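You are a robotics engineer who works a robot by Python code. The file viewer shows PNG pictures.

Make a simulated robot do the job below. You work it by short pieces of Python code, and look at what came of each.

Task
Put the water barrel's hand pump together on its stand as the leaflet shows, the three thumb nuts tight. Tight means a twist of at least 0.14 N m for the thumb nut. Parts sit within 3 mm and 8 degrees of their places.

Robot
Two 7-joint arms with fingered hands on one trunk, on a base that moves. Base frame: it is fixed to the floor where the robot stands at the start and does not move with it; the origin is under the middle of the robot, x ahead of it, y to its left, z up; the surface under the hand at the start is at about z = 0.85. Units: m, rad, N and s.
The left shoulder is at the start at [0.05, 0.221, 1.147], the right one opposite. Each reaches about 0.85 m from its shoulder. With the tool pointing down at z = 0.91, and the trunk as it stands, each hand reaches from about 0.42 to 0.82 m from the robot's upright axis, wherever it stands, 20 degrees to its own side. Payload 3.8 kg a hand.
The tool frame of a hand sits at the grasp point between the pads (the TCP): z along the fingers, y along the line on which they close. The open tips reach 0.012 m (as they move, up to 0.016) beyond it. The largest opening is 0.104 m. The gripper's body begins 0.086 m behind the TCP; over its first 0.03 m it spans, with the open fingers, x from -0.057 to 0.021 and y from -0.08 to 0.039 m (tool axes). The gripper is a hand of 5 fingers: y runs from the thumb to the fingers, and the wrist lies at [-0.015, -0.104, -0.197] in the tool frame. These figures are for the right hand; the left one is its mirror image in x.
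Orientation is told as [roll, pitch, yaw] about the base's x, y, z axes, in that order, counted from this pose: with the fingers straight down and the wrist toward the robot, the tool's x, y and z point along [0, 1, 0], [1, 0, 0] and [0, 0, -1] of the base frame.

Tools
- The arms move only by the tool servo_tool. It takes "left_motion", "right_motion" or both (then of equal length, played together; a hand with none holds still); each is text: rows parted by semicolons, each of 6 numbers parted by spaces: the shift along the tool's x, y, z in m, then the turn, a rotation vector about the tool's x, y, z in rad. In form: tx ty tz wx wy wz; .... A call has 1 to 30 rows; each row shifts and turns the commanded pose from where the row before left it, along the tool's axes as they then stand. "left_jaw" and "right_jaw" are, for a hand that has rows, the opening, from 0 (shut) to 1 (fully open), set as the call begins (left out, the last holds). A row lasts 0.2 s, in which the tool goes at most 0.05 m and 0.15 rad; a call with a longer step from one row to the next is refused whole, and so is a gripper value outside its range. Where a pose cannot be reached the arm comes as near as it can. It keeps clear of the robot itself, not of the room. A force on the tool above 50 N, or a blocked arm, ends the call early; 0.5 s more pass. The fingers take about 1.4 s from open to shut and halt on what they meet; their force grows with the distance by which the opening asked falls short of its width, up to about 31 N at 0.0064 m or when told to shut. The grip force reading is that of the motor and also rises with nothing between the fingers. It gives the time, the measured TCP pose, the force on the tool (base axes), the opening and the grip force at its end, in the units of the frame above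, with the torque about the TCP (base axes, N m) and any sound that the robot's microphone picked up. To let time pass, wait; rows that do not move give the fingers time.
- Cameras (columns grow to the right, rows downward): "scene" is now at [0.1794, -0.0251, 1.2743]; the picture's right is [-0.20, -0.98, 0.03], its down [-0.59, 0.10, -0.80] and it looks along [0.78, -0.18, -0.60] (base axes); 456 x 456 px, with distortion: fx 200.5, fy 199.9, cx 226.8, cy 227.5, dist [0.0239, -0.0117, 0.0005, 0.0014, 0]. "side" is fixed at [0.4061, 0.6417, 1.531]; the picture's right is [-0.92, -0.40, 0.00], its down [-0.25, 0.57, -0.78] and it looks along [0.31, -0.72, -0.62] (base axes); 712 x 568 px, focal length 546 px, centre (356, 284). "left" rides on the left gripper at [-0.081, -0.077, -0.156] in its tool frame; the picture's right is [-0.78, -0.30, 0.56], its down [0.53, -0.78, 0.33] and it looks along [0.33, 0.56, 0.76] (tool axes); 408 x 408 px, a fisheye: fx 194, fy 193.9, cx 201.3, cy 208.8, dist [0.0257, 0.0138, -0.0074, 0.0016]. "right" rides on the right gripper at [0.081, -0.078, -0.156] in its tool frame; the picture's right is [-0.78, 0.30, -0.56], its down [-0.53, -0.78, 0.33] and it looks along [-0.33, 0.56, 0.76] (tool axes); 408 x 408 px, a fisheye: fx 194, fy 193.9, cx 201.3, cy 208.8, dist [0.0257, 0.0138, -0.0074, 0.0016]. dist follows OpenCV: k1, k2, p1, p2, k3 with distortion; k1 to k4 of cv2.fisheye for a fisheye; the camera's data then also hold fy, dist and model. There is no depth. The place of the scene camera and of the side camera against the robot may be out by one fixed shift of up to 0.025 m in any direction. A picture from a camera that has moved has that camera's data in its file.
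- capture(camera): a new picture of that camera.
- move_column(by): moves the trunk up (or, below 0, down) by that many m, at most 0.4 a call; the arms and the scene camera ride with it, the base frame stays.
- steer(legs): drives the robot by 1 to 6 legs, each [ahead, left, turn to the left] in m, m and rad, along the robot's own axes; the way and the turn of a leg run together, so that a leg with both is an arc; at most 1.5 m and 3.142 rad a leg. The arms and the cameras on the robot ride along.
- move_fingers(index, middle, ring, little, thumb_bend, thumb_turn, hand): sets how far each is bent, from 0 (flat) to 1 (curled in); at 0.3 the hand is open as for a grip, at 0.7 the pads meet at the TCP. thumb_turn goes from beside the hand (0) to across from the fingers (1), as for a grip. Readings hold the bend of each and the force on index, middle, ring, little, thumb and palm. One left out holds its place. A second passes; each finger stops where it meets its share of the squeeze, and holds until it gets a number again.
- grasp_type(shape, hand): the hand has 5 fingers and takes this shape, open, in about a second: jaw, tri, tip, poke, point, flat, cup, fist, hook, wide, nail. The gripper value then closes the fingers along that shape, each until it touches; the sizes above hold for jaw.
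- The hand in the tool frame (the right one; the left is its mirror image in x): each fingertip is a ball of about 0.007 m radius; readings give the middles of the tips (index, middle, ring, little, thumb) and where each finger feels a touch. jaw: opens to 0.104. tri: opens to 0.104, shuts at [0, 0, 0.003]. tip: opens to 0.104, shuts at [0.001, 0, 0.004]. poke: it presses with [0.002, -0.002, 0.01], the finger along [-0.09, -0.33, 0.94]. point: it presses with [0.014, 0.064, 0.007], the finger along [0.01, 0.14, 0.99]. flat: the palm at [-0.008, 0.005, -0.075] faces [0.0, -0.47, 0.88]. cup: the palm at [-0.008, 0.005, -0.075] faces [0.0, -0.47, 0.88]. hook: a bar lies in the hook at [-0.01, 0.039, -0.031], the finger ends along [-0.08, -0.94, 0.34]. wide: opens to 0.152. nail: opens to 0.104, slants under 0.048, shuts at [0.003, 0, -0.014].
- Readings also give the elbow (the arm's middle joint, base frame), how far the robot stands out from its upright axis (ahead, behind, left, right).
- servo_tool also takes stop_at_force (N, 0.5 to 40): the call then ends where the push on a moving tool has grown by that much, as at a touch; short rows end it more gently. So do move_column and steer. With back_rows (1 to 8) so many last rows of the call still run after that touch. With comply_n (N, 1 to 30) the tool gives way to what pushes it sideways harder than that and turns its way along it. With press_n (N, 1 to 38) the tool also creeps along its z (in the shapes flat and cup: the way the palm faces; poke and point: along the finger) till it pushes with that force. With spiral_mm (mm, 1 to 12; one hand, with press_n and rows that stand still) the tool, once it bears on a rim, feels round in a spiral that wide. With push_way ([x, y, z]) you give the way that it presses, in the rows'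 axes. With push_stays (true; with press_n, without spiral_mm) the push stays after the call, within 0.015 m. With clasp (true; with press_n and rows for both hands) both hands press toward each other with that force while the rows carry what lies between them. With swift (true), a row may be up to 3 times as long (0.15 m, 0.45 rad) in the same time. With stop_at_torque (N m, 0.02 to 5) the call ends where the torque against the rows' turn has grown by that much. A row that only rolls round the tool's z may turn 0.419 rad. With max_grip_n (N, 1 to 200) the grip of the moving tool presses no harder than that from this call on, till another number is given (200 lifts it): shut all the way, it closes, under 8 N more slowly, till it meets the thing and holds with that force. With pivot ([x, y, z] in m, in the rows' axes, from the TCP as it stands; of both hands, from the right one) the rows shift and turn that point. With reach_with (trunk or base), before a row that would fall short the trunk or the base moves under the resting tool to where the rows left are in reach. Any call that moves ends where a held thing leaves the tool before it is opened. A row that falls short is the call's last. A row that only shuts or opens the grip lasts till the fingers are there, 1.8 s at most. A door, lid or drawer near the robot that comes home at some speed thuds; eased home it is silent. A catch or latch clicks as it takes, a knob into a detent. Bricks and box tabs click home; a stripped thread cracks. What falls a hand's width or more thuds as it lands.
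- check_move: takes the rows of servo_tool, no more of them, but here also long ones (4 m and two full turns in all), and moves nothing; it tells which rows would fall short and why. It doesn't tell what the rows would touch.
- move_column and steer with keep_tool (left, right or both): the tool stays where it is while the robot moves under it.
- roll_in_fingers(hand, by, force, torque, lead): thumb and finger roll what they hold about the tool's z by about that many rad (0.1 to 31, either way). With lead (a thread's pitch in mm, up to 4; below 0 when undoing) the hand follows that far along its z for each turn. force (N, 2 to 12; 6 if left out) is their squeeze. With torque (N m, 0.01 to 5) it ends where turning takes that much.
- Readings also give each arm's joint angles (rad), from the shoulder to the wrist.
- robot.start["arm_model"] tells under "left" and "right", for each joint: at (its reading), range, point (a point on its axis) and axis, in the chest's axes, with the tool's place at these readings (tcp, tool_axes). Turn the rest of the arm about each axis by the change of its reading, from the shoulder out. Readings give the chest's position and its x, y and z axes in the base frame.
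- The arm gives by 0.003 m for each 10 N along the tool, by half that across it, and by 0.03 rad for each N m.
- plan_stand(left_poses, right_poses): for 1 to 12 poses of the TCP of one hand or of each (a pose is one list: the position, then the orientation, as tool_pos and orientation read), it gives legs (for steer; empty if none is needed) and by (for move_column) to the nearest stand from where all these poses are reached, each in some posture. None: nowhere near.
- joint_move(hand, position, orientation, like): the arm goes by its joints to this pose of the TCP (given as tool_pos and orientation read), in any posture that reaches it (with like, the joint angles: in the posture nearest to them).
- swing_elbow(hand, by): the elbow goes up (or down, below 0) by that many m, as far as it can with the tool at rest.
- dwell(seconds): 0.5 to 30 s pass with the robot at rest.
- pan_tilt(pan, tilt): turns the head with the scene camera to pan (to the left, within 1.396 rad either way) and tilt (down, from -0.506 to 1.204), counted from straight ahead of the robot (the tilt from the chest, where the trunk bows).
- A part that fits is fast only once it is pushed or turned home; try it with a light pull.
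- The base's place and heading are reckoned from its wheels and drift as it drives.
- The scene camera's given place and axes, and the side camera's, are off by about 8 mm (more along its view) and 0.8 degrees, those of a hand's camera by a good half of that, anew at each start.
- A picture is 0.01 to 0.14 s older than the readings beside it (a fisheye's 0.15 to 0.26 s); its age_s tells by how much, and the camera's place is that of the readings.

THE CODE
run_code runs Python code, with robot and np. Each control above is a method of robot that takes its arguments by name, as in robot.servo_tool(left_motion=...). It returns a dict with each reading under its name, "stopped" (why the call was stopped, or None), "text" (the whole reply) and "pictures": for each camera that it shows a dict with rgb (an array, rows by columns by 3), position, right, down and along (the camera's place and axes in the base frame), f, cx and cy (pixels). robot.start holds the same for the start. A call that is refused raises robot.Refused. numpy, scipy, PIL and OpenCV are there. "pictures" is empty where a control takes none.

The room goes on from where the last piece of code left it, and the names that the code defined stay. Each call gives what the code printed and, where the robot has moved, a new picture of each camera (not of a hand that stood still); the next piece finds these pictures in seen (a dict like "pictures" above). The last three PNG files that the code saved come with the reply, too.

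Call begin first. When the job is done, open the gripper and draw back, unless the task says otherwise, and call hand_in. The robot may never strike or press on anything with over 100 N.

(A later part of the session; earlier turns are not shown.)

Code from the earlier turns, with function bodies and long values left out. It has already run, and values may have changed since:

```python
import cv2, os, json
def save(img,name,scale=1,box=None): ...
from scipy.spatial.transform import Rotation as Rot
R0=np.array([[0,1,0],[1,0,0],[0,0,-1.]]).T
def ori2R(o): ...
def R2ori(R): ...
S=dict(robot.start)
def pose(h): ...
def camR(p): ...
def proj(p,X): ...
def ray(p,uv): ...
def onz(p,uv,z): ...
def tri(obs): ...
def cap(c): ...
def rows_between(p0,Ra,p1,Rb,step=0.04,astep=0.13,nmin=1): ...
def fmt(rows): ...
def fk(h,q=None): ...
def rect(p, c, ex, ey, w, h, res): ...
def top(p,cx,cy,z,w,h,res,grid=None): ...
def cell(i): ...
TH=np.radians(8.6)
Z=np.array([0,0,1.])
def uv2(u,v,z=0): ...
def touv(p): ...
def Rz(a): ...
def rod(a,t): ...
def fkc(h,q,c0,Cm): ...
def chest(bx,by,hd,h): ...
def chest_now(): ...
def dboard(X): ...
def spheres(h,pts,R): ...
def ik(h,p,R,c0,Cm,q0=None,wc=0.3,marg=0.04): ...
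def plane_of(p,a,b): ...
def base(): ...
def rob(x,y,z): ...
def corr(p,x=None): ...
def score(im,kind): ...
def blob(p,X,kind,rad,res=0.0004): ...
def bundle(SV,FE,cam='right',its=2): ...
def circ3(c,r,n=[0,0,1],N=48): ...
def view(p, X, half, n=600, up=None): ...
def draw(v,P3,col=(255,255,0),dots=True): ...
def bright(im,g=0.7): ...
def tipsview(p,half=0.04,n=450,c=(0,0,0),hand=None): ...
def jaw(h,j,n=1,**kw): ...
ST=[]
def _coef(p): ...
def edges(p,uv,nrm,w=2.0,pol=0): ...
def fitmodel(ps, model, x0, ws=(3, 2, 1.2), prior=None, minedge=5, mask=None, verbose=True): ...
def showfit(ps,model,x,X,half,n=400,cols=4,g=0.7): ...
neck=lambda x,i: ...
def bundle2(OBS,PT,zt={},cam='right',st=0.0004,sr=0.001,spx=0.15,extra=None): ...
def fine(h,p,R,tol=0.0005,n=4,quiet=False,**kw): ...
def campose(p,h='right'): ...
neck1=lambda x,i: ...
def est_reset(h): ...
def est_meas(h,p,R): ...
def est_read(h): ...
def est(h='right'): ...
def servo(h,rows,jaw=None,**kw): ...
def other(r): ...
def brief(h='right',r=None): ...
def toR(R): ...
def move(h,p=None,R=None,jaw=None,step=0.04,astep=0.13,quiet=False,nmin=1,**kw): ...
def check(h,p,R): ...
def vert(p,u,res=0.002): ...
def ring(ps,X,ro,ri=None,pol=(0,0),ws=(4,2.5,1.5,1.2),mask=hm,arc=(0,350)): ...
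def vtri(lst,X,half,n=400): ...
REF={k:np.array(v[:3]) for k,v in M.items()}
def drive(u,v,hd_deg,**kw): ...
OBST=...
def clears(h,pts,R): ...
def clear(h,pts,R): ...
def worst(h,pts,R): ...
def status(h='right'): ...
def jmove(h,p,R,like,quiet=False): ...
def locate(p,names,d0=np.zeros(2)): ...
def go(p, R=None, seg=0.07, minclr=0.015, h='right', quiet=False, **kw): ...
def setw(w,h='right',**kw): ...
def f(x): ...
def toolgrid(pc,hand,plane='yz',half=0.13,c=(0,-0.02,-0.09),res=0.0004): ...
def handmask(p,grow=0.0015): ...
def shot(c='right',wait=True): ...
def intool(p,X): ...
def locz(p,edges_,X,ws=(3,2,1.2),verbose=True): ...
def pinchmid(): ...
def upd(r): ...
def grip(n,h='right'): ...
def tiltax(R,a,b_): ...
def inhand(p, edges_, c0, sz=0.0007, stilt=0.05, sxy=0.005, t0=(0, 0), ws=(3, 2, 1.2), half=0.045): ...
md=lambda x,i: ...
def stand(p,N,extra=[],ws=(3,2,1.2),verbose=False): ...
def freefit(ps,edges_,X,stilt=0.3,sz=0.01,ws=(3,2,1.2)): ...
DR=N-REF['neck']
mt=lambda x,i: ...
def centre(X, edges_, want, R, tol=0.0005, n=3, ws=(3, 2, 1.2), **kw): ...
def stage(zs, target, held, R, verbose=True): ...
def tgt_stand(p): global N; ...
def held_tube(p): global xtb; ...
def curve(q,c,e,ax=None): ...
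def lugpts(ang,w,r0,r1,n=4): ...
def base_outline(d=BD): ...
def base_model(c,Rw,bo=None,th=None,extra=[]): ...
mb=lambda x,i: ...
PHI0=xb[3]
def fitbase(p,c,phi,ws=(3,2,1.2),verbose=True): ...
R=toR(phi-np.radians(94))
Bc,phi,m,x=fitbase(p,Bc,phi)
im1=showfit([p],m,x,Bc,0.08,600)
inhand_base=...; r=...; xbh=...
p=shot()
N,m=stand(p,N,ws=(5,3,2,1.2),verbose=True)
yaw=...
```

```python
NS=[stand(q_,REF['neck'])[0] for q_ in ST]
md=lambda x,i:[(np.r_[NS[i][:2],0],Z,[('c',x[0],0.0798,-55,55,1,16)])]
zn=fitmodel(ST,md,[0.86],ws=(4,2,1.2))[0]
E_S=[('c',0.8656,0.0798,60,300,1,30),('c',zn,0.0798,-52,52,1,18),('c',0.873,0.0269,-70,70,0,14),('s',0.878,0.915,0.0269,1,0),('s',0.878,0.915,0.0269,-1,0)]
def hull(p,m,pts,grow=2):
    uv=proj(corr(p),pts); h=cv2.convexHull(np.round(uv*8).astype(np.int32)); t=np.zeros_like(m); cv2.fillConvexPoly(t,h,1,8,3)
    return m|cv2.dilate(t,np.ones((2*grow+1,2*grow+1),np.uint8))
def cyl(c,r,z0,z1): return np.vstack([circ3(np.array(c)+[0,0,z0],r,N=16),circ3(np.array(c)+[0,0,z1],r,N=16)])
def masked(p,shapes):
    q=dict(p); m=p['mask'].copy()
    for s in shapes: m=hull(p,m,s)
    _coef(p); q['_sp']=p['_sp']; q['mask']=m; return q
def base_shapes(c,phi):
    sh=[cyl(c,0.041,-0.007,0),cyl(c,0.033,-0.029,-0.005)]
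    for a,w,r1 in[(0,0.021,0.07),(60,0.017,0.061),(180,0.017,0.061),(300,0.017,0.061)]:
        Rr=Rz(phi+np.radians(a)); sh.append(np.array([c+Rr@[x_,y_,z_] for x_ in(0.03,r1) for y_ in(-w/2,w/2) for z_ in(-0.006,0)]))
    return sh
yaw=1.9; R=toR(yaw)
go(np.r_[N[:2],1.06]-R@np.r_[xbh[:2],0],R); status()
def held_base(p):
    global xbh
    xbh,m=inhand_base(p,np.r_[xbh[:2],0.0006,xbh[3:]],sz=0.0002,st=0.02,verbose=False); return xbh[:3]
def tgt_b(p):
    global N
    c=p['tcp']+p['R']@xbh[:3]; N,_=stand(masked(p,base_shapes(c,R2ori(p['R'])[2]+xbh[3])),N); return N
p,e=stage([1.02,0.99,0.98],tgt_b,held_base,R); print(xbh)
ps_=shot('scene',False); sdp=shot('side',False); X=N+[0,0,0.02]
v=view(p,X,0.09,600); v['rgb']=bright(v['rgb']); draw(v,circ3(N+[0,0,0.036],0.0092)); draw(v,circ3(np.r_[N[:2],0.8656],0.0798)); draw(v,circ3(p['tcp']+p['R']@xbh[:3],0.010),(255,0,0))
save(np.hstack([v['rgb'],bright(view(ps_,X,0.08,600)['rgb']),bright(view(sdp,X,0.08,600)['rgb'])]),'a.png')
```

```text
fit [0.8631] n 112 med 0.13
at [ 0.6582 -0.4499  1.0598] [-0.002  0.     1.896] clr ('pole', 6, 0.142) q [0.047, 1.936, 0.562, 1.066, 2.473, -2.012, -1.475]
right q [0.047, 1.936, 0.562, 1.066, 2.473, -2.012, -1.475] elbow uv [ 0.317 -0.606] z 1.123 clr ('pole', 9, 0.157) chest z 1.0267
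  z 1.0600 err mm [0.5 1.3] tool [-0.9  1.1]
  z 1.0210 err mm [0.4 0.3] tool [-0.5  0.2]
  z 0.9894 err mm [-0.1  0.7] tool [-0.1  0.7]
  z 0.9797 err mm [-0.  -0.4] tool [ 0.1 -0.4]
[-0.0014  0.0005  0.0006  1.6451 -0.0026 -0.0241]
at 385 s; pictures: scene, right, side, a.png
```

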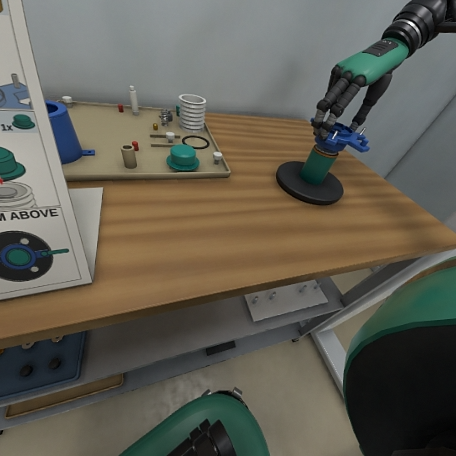

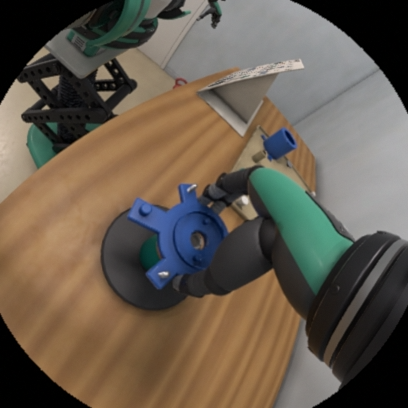

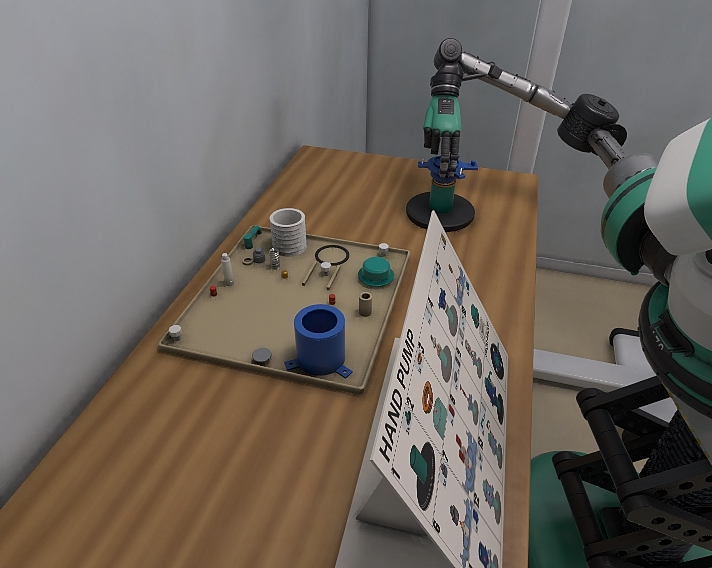

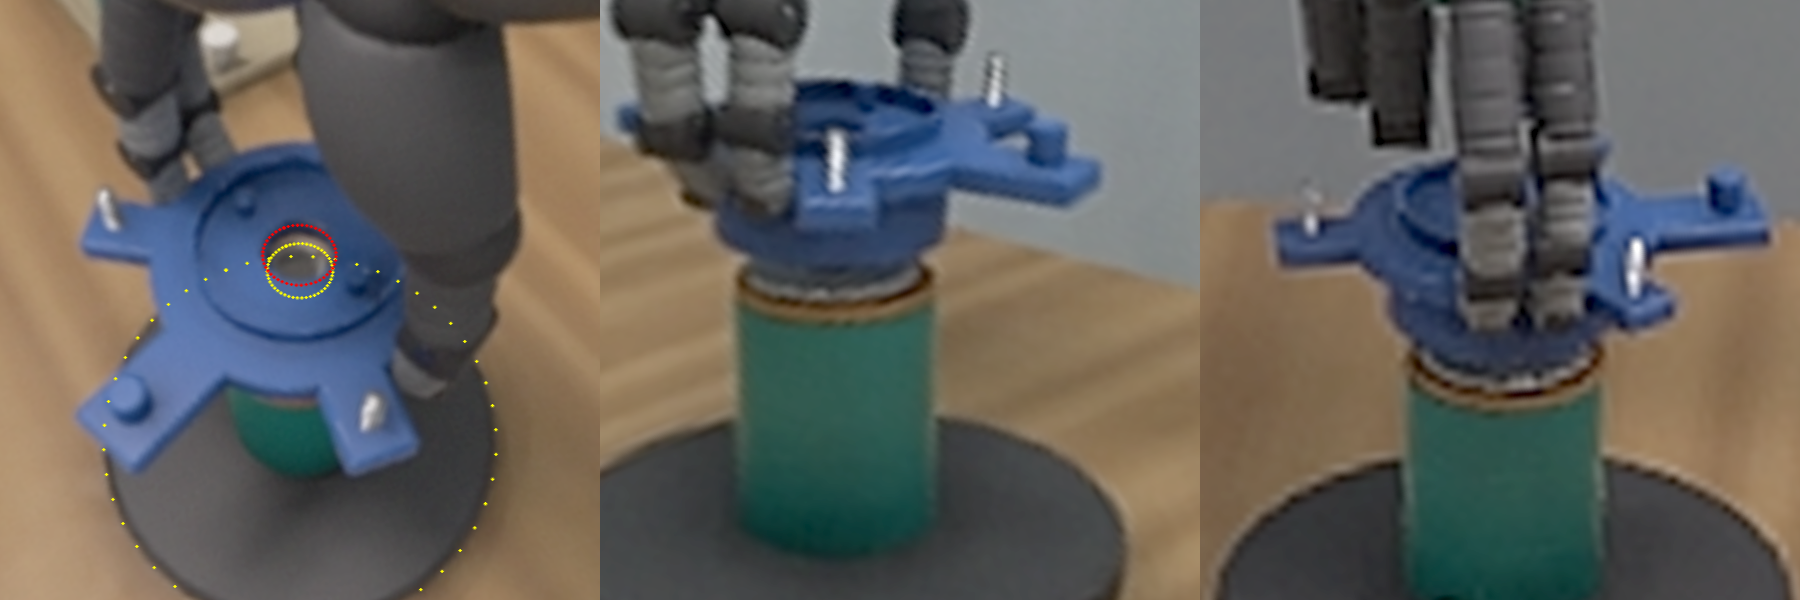

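```python
r=move('right',np.r_[est()[0][:2]+e,0.943],R,step=0.002,stop_at_force=3); print(S.get('right_touch'))
def three(p,X,half=0.07,n=560,name='a.png',g=0.7):
    global ps_,sdp
    ps_=shot('scene',False); sdp=shot('side',False)
    save(bright(np.hstack([view(q_,X,half,n)['rgb'] for q_ in (p,ps_,sdp)]),g),name)
p=shot(); brief(); held_base(p); print(xbh); three(p,N+[0,0,0.015],0.08)
```

```text
>> stopped in row 18 (right hand): the force on the tool changed by as much as was asked; the commanded pose now lies on the row's line, as far along as the tool got
right t=389 pos [ 0.6595 -0.4489  0.9508] ori [ 0.003 -0.002  1.895] F [-0.7, -0.6, -1.0] T [0.03, -0.01, -0.01] w 0.0778 grip 11.7 ff [5.3, 5.8, 0.1, 0.0, 10.5, 0.0]
[[0.0079, 0.0392, 0.0038], [-0.0067, 0.0405, 0.0042], None, None, [-0.001, -0.0386, 0.0039]]
right t=390 pos [ 0.6592 -0.449   0.951 ] ori [ 0.003 -0.003  1.896] F [0.2, -0.7, -0.5] T [-0.01, 0.01, 0.02] w 0.0777 grip 11.7 ff [5.5, 5.8, 0.0, 0.0, 10.6, 0.1]
[-0.0014  0.0005  0.0006  1.6503 -0.003   0.0055]
at 390 s; pictures: scene, right, side, a.png
```

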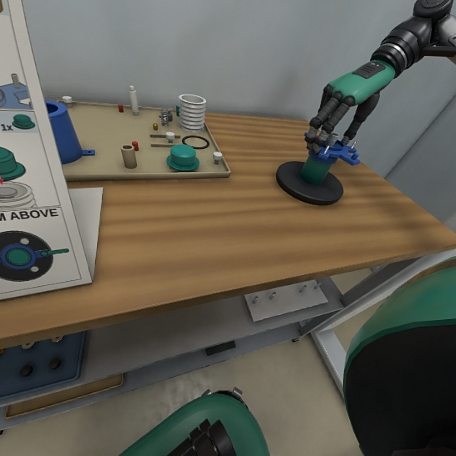

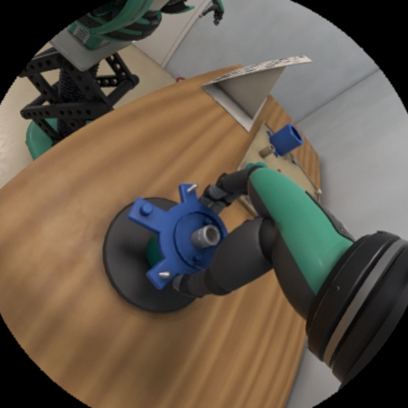

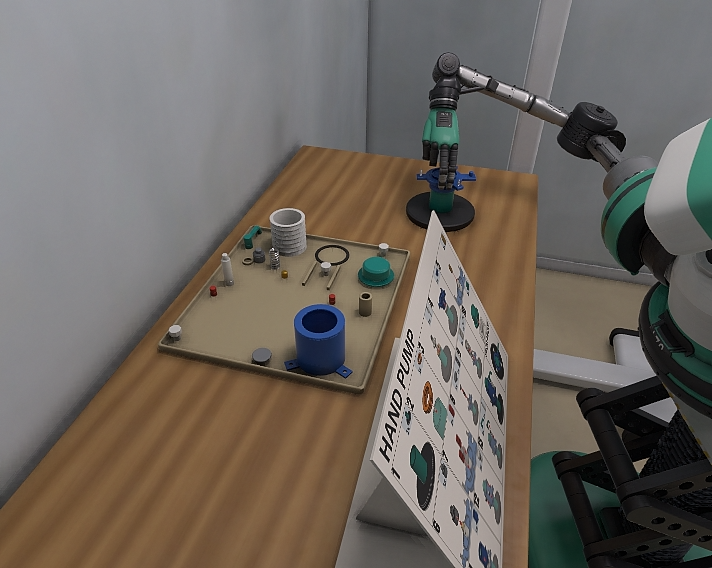

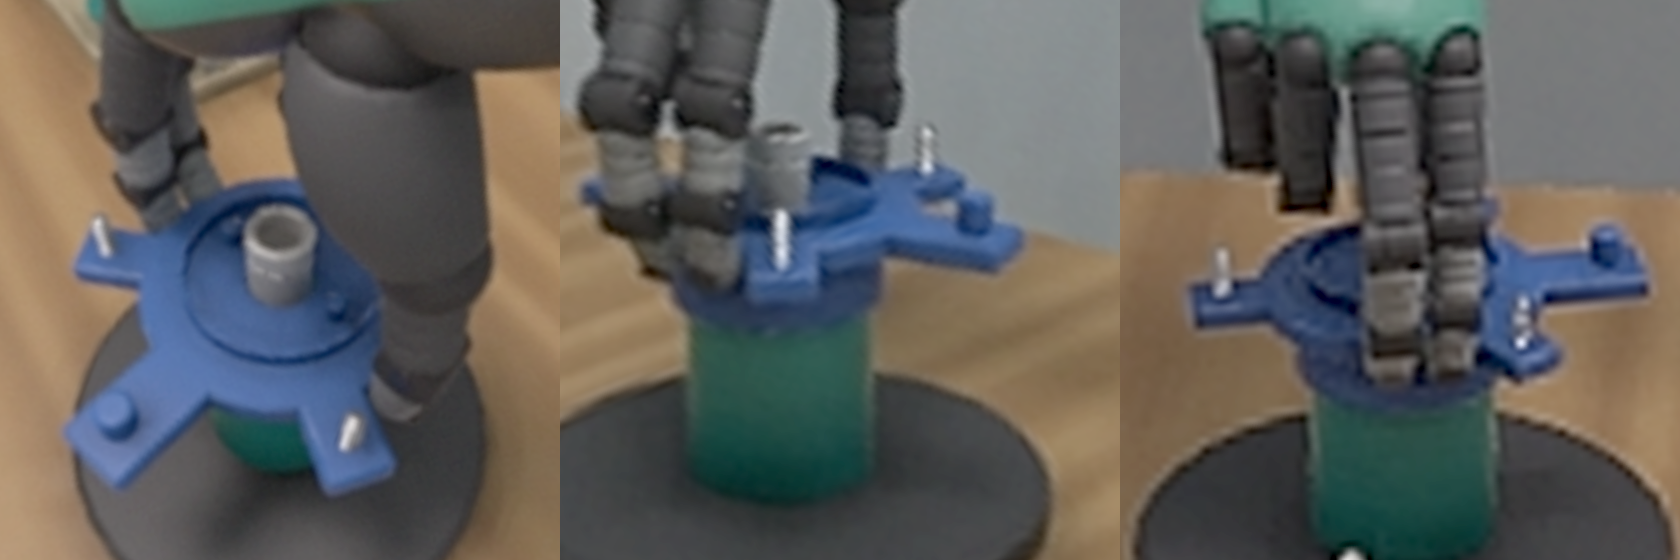

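```python
def meanF(sec=1.0,h='right'):
    r=upd(robot.dwell(seconds=sec)); print('meanF',S.get(h+'_mean force'),'T',S[h+'_torque'],'pos',S[h+'_tool_pos'])
meanF()
r=servo('right',[[0,0,0,0,0,0.03]]*4,stop_at_torque=0.15,pivot=[float(xbh[0]),float(xbh[1]),0]); brief(); p=shot(); held_base(p); print(xbh)
r=servo('right',[[0,0,0,0,0,-0.03]]*4,stop_at_torque=0.15,pivot=[float(xbh[0]),float(xbh[1]),0]); brief(); p=shot(); held_base(p); print(xbh)
r=servo('right',[[0,0,0.001,0,0,0]]*6,stop_at_force=6); p=shot(); brief(); meanF(); print(S.get('right_touch'))
x,m=inhand_base(p,xbh,sz=0.003,st=0.03)
```

```text
meanF [-0.82, -0.19, -0.74] T [-0.01, -0.03, 0.01] pos [0.6596, -0.4489, 0.9509]
right t=392 pos [ 0.6593 -0.4488  0.9505] ori [ 0.004 -0.003  1.782] F [-1.2, 0.8, -1.4] T [-0.01, 0.01, -0.01] w 0.0736 grip 12.0 ff [4.7, 6.2, 0.0, 0.0, 10.0, 0.0]
[-0.0016  0.0003  0.0006  1.6503 -0.0018 -0.003 ]
right t=394 pos [ 0.6595 -0.4495  0.9514] ori [ 0.004 -0.006  1.897] F [0.8, 0.7, -0.8] T [0.05, -0.03, 0.04] w 0.0736 grip 12.4 ff [4.8, 6.0, 0.0, 0.0, 10.0, 0.0]
[-0.0015  0.0002  0.0006  1.6444 -0.0021 -0.0051]
   >> stopped in row 6 (right hand): the force on the tool changed by as much as was asked; the commanded pose now lies on the row's line, as far along as the tool got
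right t=397 pos [ 0.6582 -0.448   0.9501] ori [ 0.003 -0.005  1.896] F [1.0, -0.7, 1.5] T [0.01, -0.02, 0.04] w 0.0726 grip 11.9 ff [4.7, 5.5, 0.0, 0.1, 10.3, 0.0]
meanF [0.21, -0.43, 2.33] T [0.04, 0.0, 0.02] pos [0.6597, -0.4482, 0.9502]
[[0.0065, 0.039, 0.0037], [-0.008, 0.0397, 0.0037], None, None, [-0.0005, -0.04, 0.0025]]
fit [-0.0017 -0.     -0.0007  1.6489  0.0005 -0.0029] n 34 med 0.10
at 398 s; pictures: scene, right, side
```

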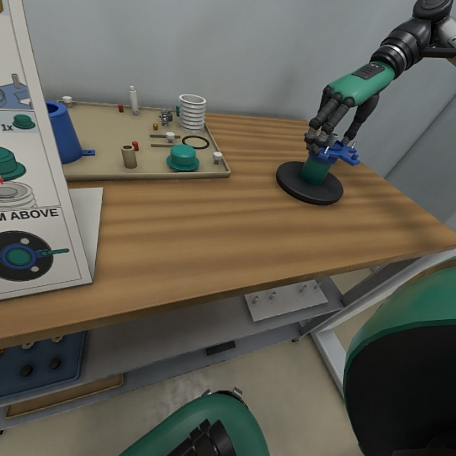

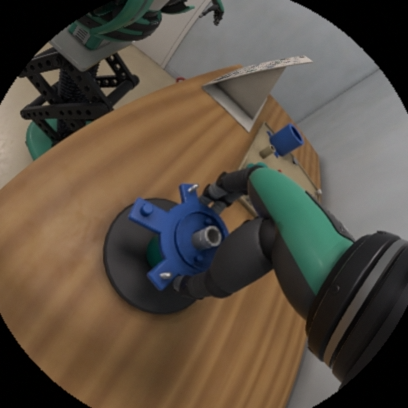

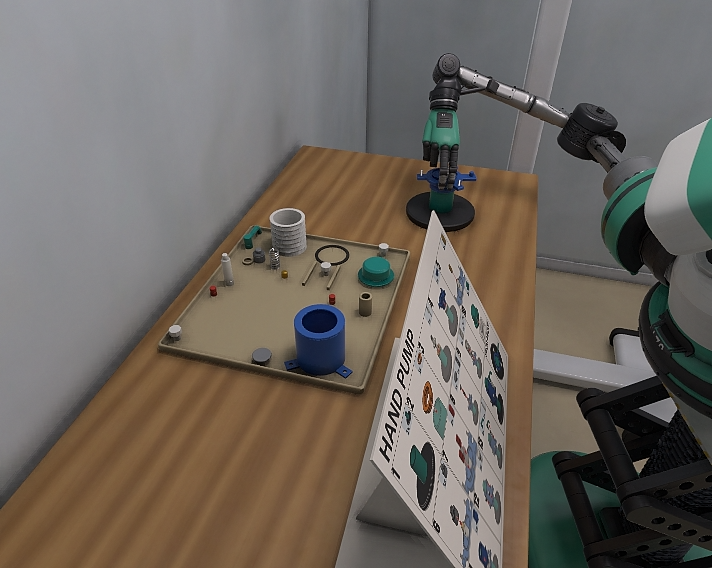

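```python
servo('right',[[0,0,-0.0007,0,0,0]]); setw(0.095,n=2); servo('right',[[0,0,-0.012,0,0,0]]*5,stop_at_force=4)
p=shot(); N,_=stand(masked(p,base_shapes(np.r_[N[:2],0.95],3.543)),N); B,phi,m,x=fitbase(p,np.r_[N[:2],0.950],3.543); print(B,N,np.degrees(phi))
OBST['pump']=(N[:2].copy(),0.07,0.972)
yaw=phi+np.radians(146)-2*np.pi; R=toR(yaw); PS=[p]
go(np.r_[B[:2],1.01],0.8); PS.append(shot()); go(np.r_[B[:2],1.0],R); p=shot(); PS.append(p); status()
mb=lambda x,i:[base_model(x[:3],Rot.from_rotvec([x[4],x[5],0]).as_matrix()@Rz(x[3]))]
x=fitmodel(PS,mb,[*B,phi,0,0]); 
B,phi,m,x=fitbase(p,B,phi); print(intool(p,B))
move('right',np.r_[B[:2],0.97],R,step=0.01,stop_at_force=2.5); setw(0.092)
p=shot(); B,phi,m,x=fitbase(p,B,phi); print(intool(p,B))
r=move('right',np.r_[B[:2],0.9505]-R@np.array([-0.001,0.0005,0]),R,step=0.005,stop_at_force=2.5); status()
p=shot(); B,phi,m,x=fitbase(p,B,phi); print(intool(p,B)); save(showfit([p],m,x,B,0.08,600),'a.png')
```

```text
fit [ 0.6592 -0.4471  3.5337] n 63 med 0.19
[ 0.6592 -0.4471  0.95  ] [ 0.6595 -0.4472  0.936 ] 202.46497035205178
at [ 0.6594 -0.4473  1.0101] [-0.001  0.003  0.807] clr ('table', 6, 0.061) q [0.393, 1.306, 0.791, 1.714, 1.599, -1.845, -0.288]
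at [ 0.6587 -0.4474  0.9992] [ 0.002  0.007 -0.203] clr ('table', 6, 0.052) q [0.307, 1.299, 0.791, 2.032, 1.08, -1.953, 0.682]
right q [0.307, 1.299, 0.792, 2.032, 1.08, -1.953, 0.681] elbow uv [ 0.289 -0.634] z 0.956 clr ('table', 6, 0.061) chest z 1.0266
fit [ 0.6592 -0.4476  0.9508  3.5316  0.0028  0.0057] n 166 med 0.27
fit [ 0.659  -0.4477  3.5284] n 47 med 0.18
[-0.0007  0.0012  0.0493]
right t=414 pos [ 0.6597 -0.4472  0.9704] ori [ 0.001 -0.002 -0.203] F [0.3, -0.4, 0.3] T [0.01, -0.01, -0.01] w 0.0931 grip 0.1 ff [0.0, 0.1, 0.0, 0.0, 0.0, 0.0]
fit [ 0.659  -0.4482  3.5254] n 41 med 0.15
[-0.0015 -0.0002  0.0209]
right t=416 pos [ 0.6588 -0.4472  0.9504] ori [ 0.001 -0.001 -0.202] F [0.2, -0.2, 0.2] T [0.0, -0.01, -0.03] w 0.0908 grip 0.0 ff [0.0, 0.0, 0.0, 0.1, 0.0, 0.0]
right q [0.209, 1.14, 0.82, 2.126, 0.96, -1.913, 0.648] elbow uv [ 0.276 -0.626] z 0.912 clr ('table', 6, 0.044) chest z 1.0276
fit [ 0.6593 -0.4476  3.5251] n 40 med 0.10
[-0.0001  0.0007  0.0003]
at 417 s; pictures: scene, right, side, a.png
```

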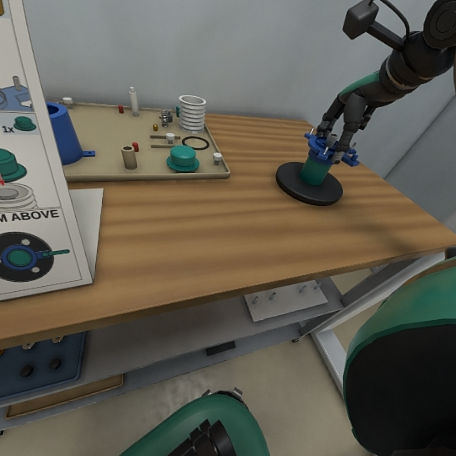

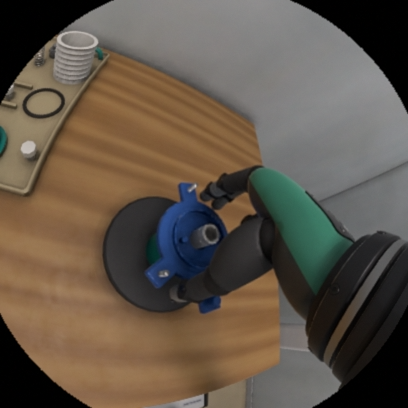

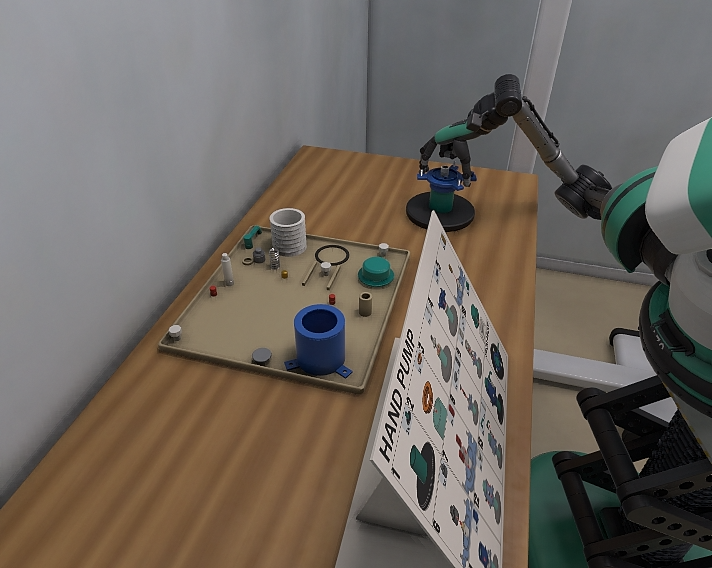

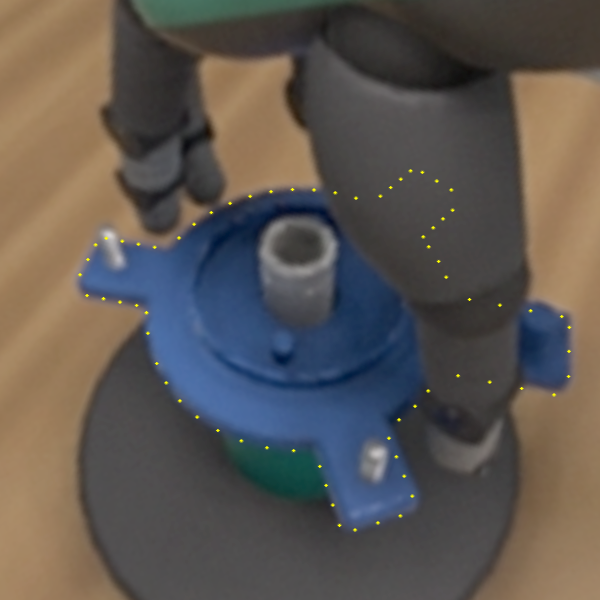

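```python
grip(8)
def turn_about(c,ang,chunk=0.33,tq=0.3):
    n=int(np.ceil(abs(ang)/chunk))
    for i in range(n):
        p0,Ra=est(); rows=[]; k=6; pp,RR=p0,Ra
        for j in range(1,k+1):
            Rj=Rz(ang/n*j/k); pj=np.r_[c[:2],0]+Rj@(p0-np.r_[c[:2],0]); Rn=Rj@Ra
            rows.append(np.r_[RR.T@(pj-pp),Rot.from_matrix(RR.T@Rn).as_rotvec()]); pp,RR=pj,Rn
        r=servo('right',rows,stop_at_torque=tq); brief(); w=worst('right',*fkc('right',S['right_joint angles'],*chest_now()))
        if r['stopped'] or w[2]<0.015: print(w); break
PHIF=TH+1.5*np.pi
turn_about(B,PHIF-phi); status()
p=shot(); B,phi,m,x=fitbase(p,B,PHIF); print(np.degrees(phi),np.degrees(PHIF)); save(showfit([p],m,x,B,0.08,600),'a.png')
```

```text
grip w 0.0754 [4.2, 3.3, 0.1, 0.1, 7.4, 0.1] F [0.2, 0.1, -0.8] touch [[0.006, 0.041, 0.0042], [-0.0084, 0.0408, 0.0045], None, None, [-0.001, -0.0388, 0.0019]] tips [[0.0086, 0.0459, 0.0031], [-0.0092, 0.0445, 0.004], [0.0005, -0.0437, 0.0031]]
right t=420 pos [ 0.6589 -0.4481  0.9507] ori [-0.005 -0.001  0.063] F [-0.1, -0.4, 0.2] T [0.0, 0.02, 0.01] w 0.0742 grip 7.7 ff [4.0, 3.3, 0.1, 0.1, 7.3, 0.0]
right t=421 pos [ 0.6598 -0.4487  0.9502] ori [-0.005 -0.     0.335] F [-1.0, 0.1, 1.0] T [-0.03, 0.01, -0.01] w 0.0738 grip 8.2 ff [3.6, 2.8, 0.1, 0.0, 8.1, 0.1]
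right t=423 pos [ 0.66   -0.4483  0.9506] ori [-0.004 -0.003  0.6  ] F [-0.6, -1.1, 2.2] T [-0.04, 0.01, -0.02] w 0.0737 grip 8.4 ff [3.8, 3.5, 0.0, 0.0, 7.5, 0.1]
right t=424 pos [ 0.6601 -0.448   0.9511] ori [-0.001 -0.002  0.865] F [-0.5, 0.2, 1.4] T [-0.03, 0.03, 0.02] w 0.0762 grip 8.2 ff [3.8, 3.4, 0.1, 0.1, 7.5, 0.0]
right t=426 pos [ 0.6601 -0.4482  0.951 ] ori [-0.004 -0.004  1.132] F [-0.4, 0.0, 3.7] T [0.02, 0.0, -0.03] w 0.0761 grip 8.0 ff [4.1, 4.1, 0.0, 0.1, 7.5, 0.0]
right q [0.34, 1.208, 0.756, 1.662, 1.676, -1.855, -0.644] elbow uv [ 0.291 -0.626] z 0.93 clr ('table', 6, 0.042) chest z 1.0258
fit [ 0.6609 -0.4475  4.8678] n 39 med 0.25
278.904291897644 278.59999999999997
at 426 s; pictures: scene, right, side, a.png
```

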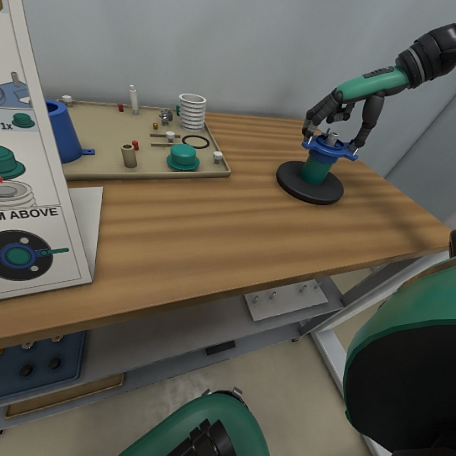

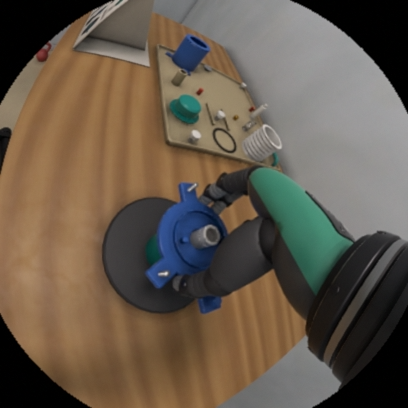

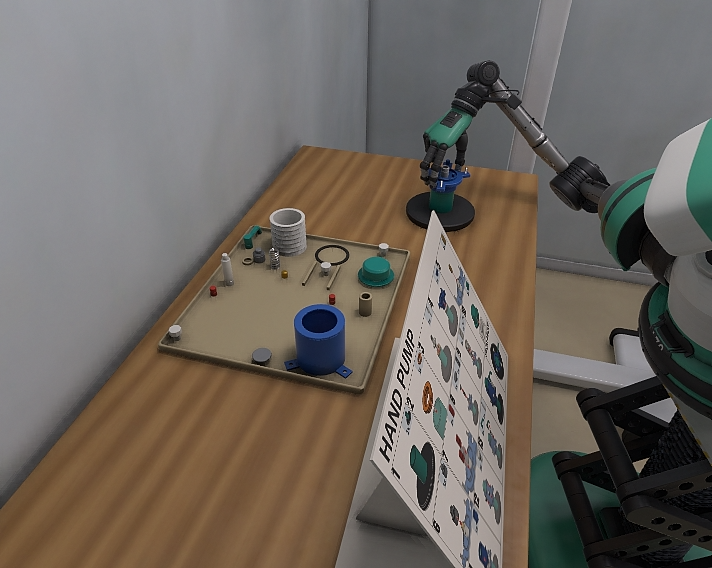

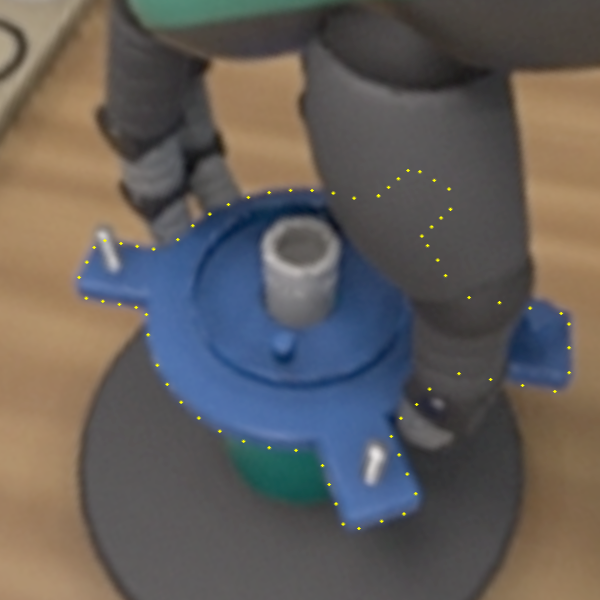

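```python
servo('right',[[0,0,-0.001,0,0,0]]); setw(0.095,n=2); servo('right',[[0,0,-0.012,0,0,0]]*5,stop_at_force=4)
upd(robot.grasp_type(shape='tip',hand='right')); setw(0.0255)
p=shot(); B,phi,m,x=fitbase(p,B,PHIF); R=toR(1.45); PS=[p]
go(np.r_[B[:2],0.995],R); p=shot(); B,phi,m,x=fitbase(p,B,phi); print(intool(p,B)); PS.append(p)
move('right',np.r_[B[:2],0.970],R,step=0.006,stop_at_force=2)
r=servo('right',[[0,0,0.002,0,0,0]]*8,stop_at_force=2); p=shot(); brief(); print(S.get('right_touch'))
r=servo('right',[np.zeros(6)]*10,press_n=20); p=shot(); brief(); print(S.get('right_touch'))
three(p,B,0.08)
servo('right',[[0,0,-0.004,0,0,0]]*2+[[0,0,-0.01,0,0,0]]*4); brief()
```

```text
fit [ 0.6605 -0.4476  4.8746] n 56 med 0.23
at [ 0.6604 -0.4467  0.9949] [-0.003 -0.001  1.449] clr ('table', 6, 0.102) q [0.401, 1.503, 0.532, 1.436, 2.019, -1.854, -0.939]
fit [ 0.6603 -0.4468  4.8726] n 50 med 0.22
[ 0.     -0.0001  0.0449]
right t=438 pos [ 0.6604 -0.4463  0.9701] ori [-0.    -0.001  1.45 ] F [0.3, -0.4, 0.4] T [0.0, 0.02, -0.01] w 0.0269 grip 0.1 ff [0.0, 0.0, 0.1, 0.0, 0.0, 0.1]
   >> stopped in row 6 (right hand): the force on the tool changed by as much as was asked; the commanded pose now lies on the row's line, as far along as the tool got
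right t=441 pos [ 0.6595 -0.4469  0.9628] ori [ 0.001 -0.002  1.452] F [-1.0, -0.6, 2.3] T [0.04, 0.04, 0.01] w 0.0253 grip 0.1 ff [1.7, 0.1, 0.0, 0.0, 0.4, 0.0]
[[0.0023, 0.0232, 0.0093], None, None, None, [0.0033, -0.0284, 0.0063]]
right t=444 pos [ 0.6594 -0.4456  0.9612] ori [-0.008 -0.     1.452] F [0.4, 0.2, 17.6] T [-0.07, 0.03, -0.01] w 0.0240 grip 2.7 ff [10.2, 0.0, 0.0, 0.0, 12.3, 0.1]
[[0.0029, 0.0132, 0.0089], None, None, None, [0.0033, -0.0169, 0.0107]]
   >> stopped in row 5 (right hand): the held thing left the tool; the commanded pose is now the measured one
right t=445 pos [ 0.6607 -0.4471  0.9699] ori [ 0.003 -0.001  1.451] F [0.1, -0.3, -0.1] T [0.02, -0.01, -0.01] w 0.0281 grip 0.1 ff [0.0, 0.0, 0.0, 0.1, 0.0, 0.0]
at 445 s; pictures: scene, right, side, a.png
```

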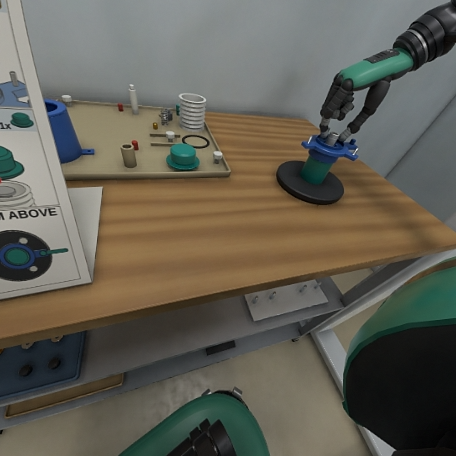

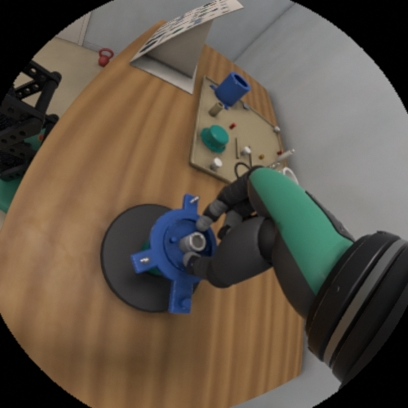

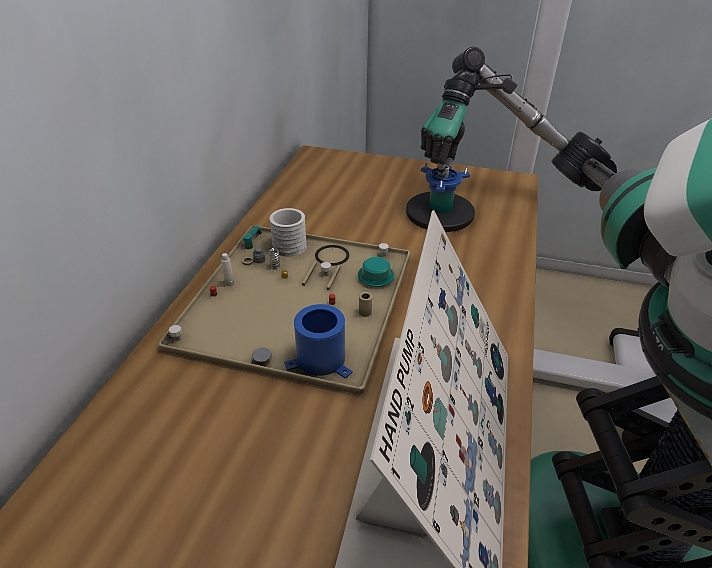

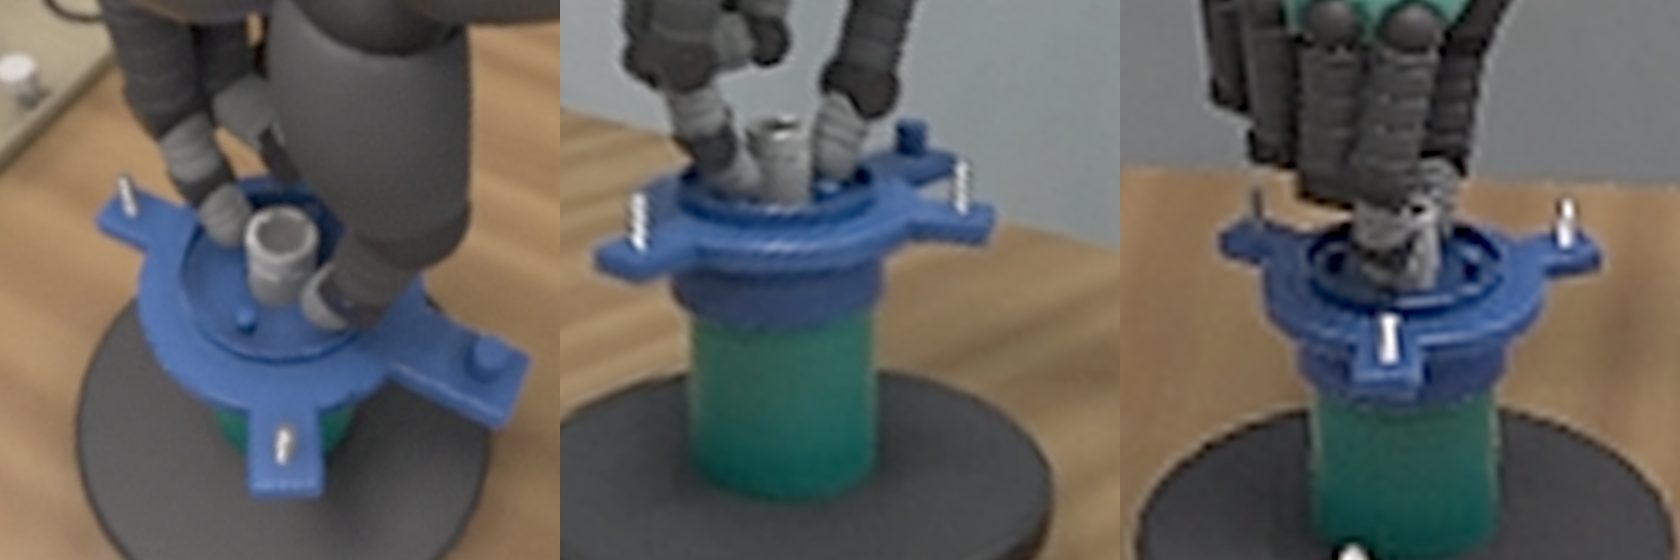

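```python
servo('right',[[0,0,-0.01,0,0,0]]*3); setw(0.07); PS=[]
for yaw,o in [(1.5,0.025),(0.75,0.025),(0.0,0.025)]:
    R=toR(yaw); go(np.r_[B[:2],0.995]-R@np.array([o,0,0]),R); PS.append(shot())
mb=lambda x,i:[base_model(x[:3],Rot.from_rotvec([x[4],x[5],0]).as_matrix()@Rz(x[3]))]
xb=fitmodel(PS,mb,[*B,phi,0,0]); B=xb[:3].copy(); phi=xb[3]
def ptop(p,c,phi,z,half=0.075,res=0.00025,g=0.6):
    # plan view in the base's own axes (outlet to the right)
    a=Rz(phi)[:,0]; b_=Rz(phi)[:,1]; im=bright(rect(corr(p),[c[0],c[1],z],a,-b_,2*half,2*half,res),g); n=im.shape[0]
    for t in np.arange(-0.07,0.071,0.01):
        k=int(round(t/res+(n-1)/2))
        if 0<=k<n: im[::6,k]=(255,255,0); im[k,::6]=(255,255,0); cv2.putText(im,'%d'%round(t*1000),(k+2,10),0,0.35,(255,255,0),1)
    return im
save(np.hstack([ptop(p,B,phi,B[2]) for p in PS]),'a.png')
save(np.hstack([bright(view(p,B+[0,0,0.008],0.038,600)['rgb'],0.55) for p in PS]),'b.png')
```

```text
at [ 0.6851 -0.4475  0.9948] [-0.002  0.001  1.498] clr ('pump', 16, 0.124) q [0.295, 1.705, 0.394, 1.293, 2.229, -1.731, -1.124]
at [ 0.6768 -0.4654  0.9959] [-0.003  0.     0.747] clr ('table', 6, 0.049) q [0.447, 1.271, 0.744, 1.665, 1.51, -1.838, -0.319]
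at [ 0.66   -0.4715  0.9953] [-0.006  0.003 -0.006] clr ('table', 6, 0.038) q [0.272, 1.232, 0.902, 1.97, 1.126, -1.916, 0.401]
fit [ 0.6601 -0.4471  0.9516  4.8706 -0.0001  0.0211] n 185 med 0.25
at 455 s; pictures: scene, right, side, a.png, b.png
```

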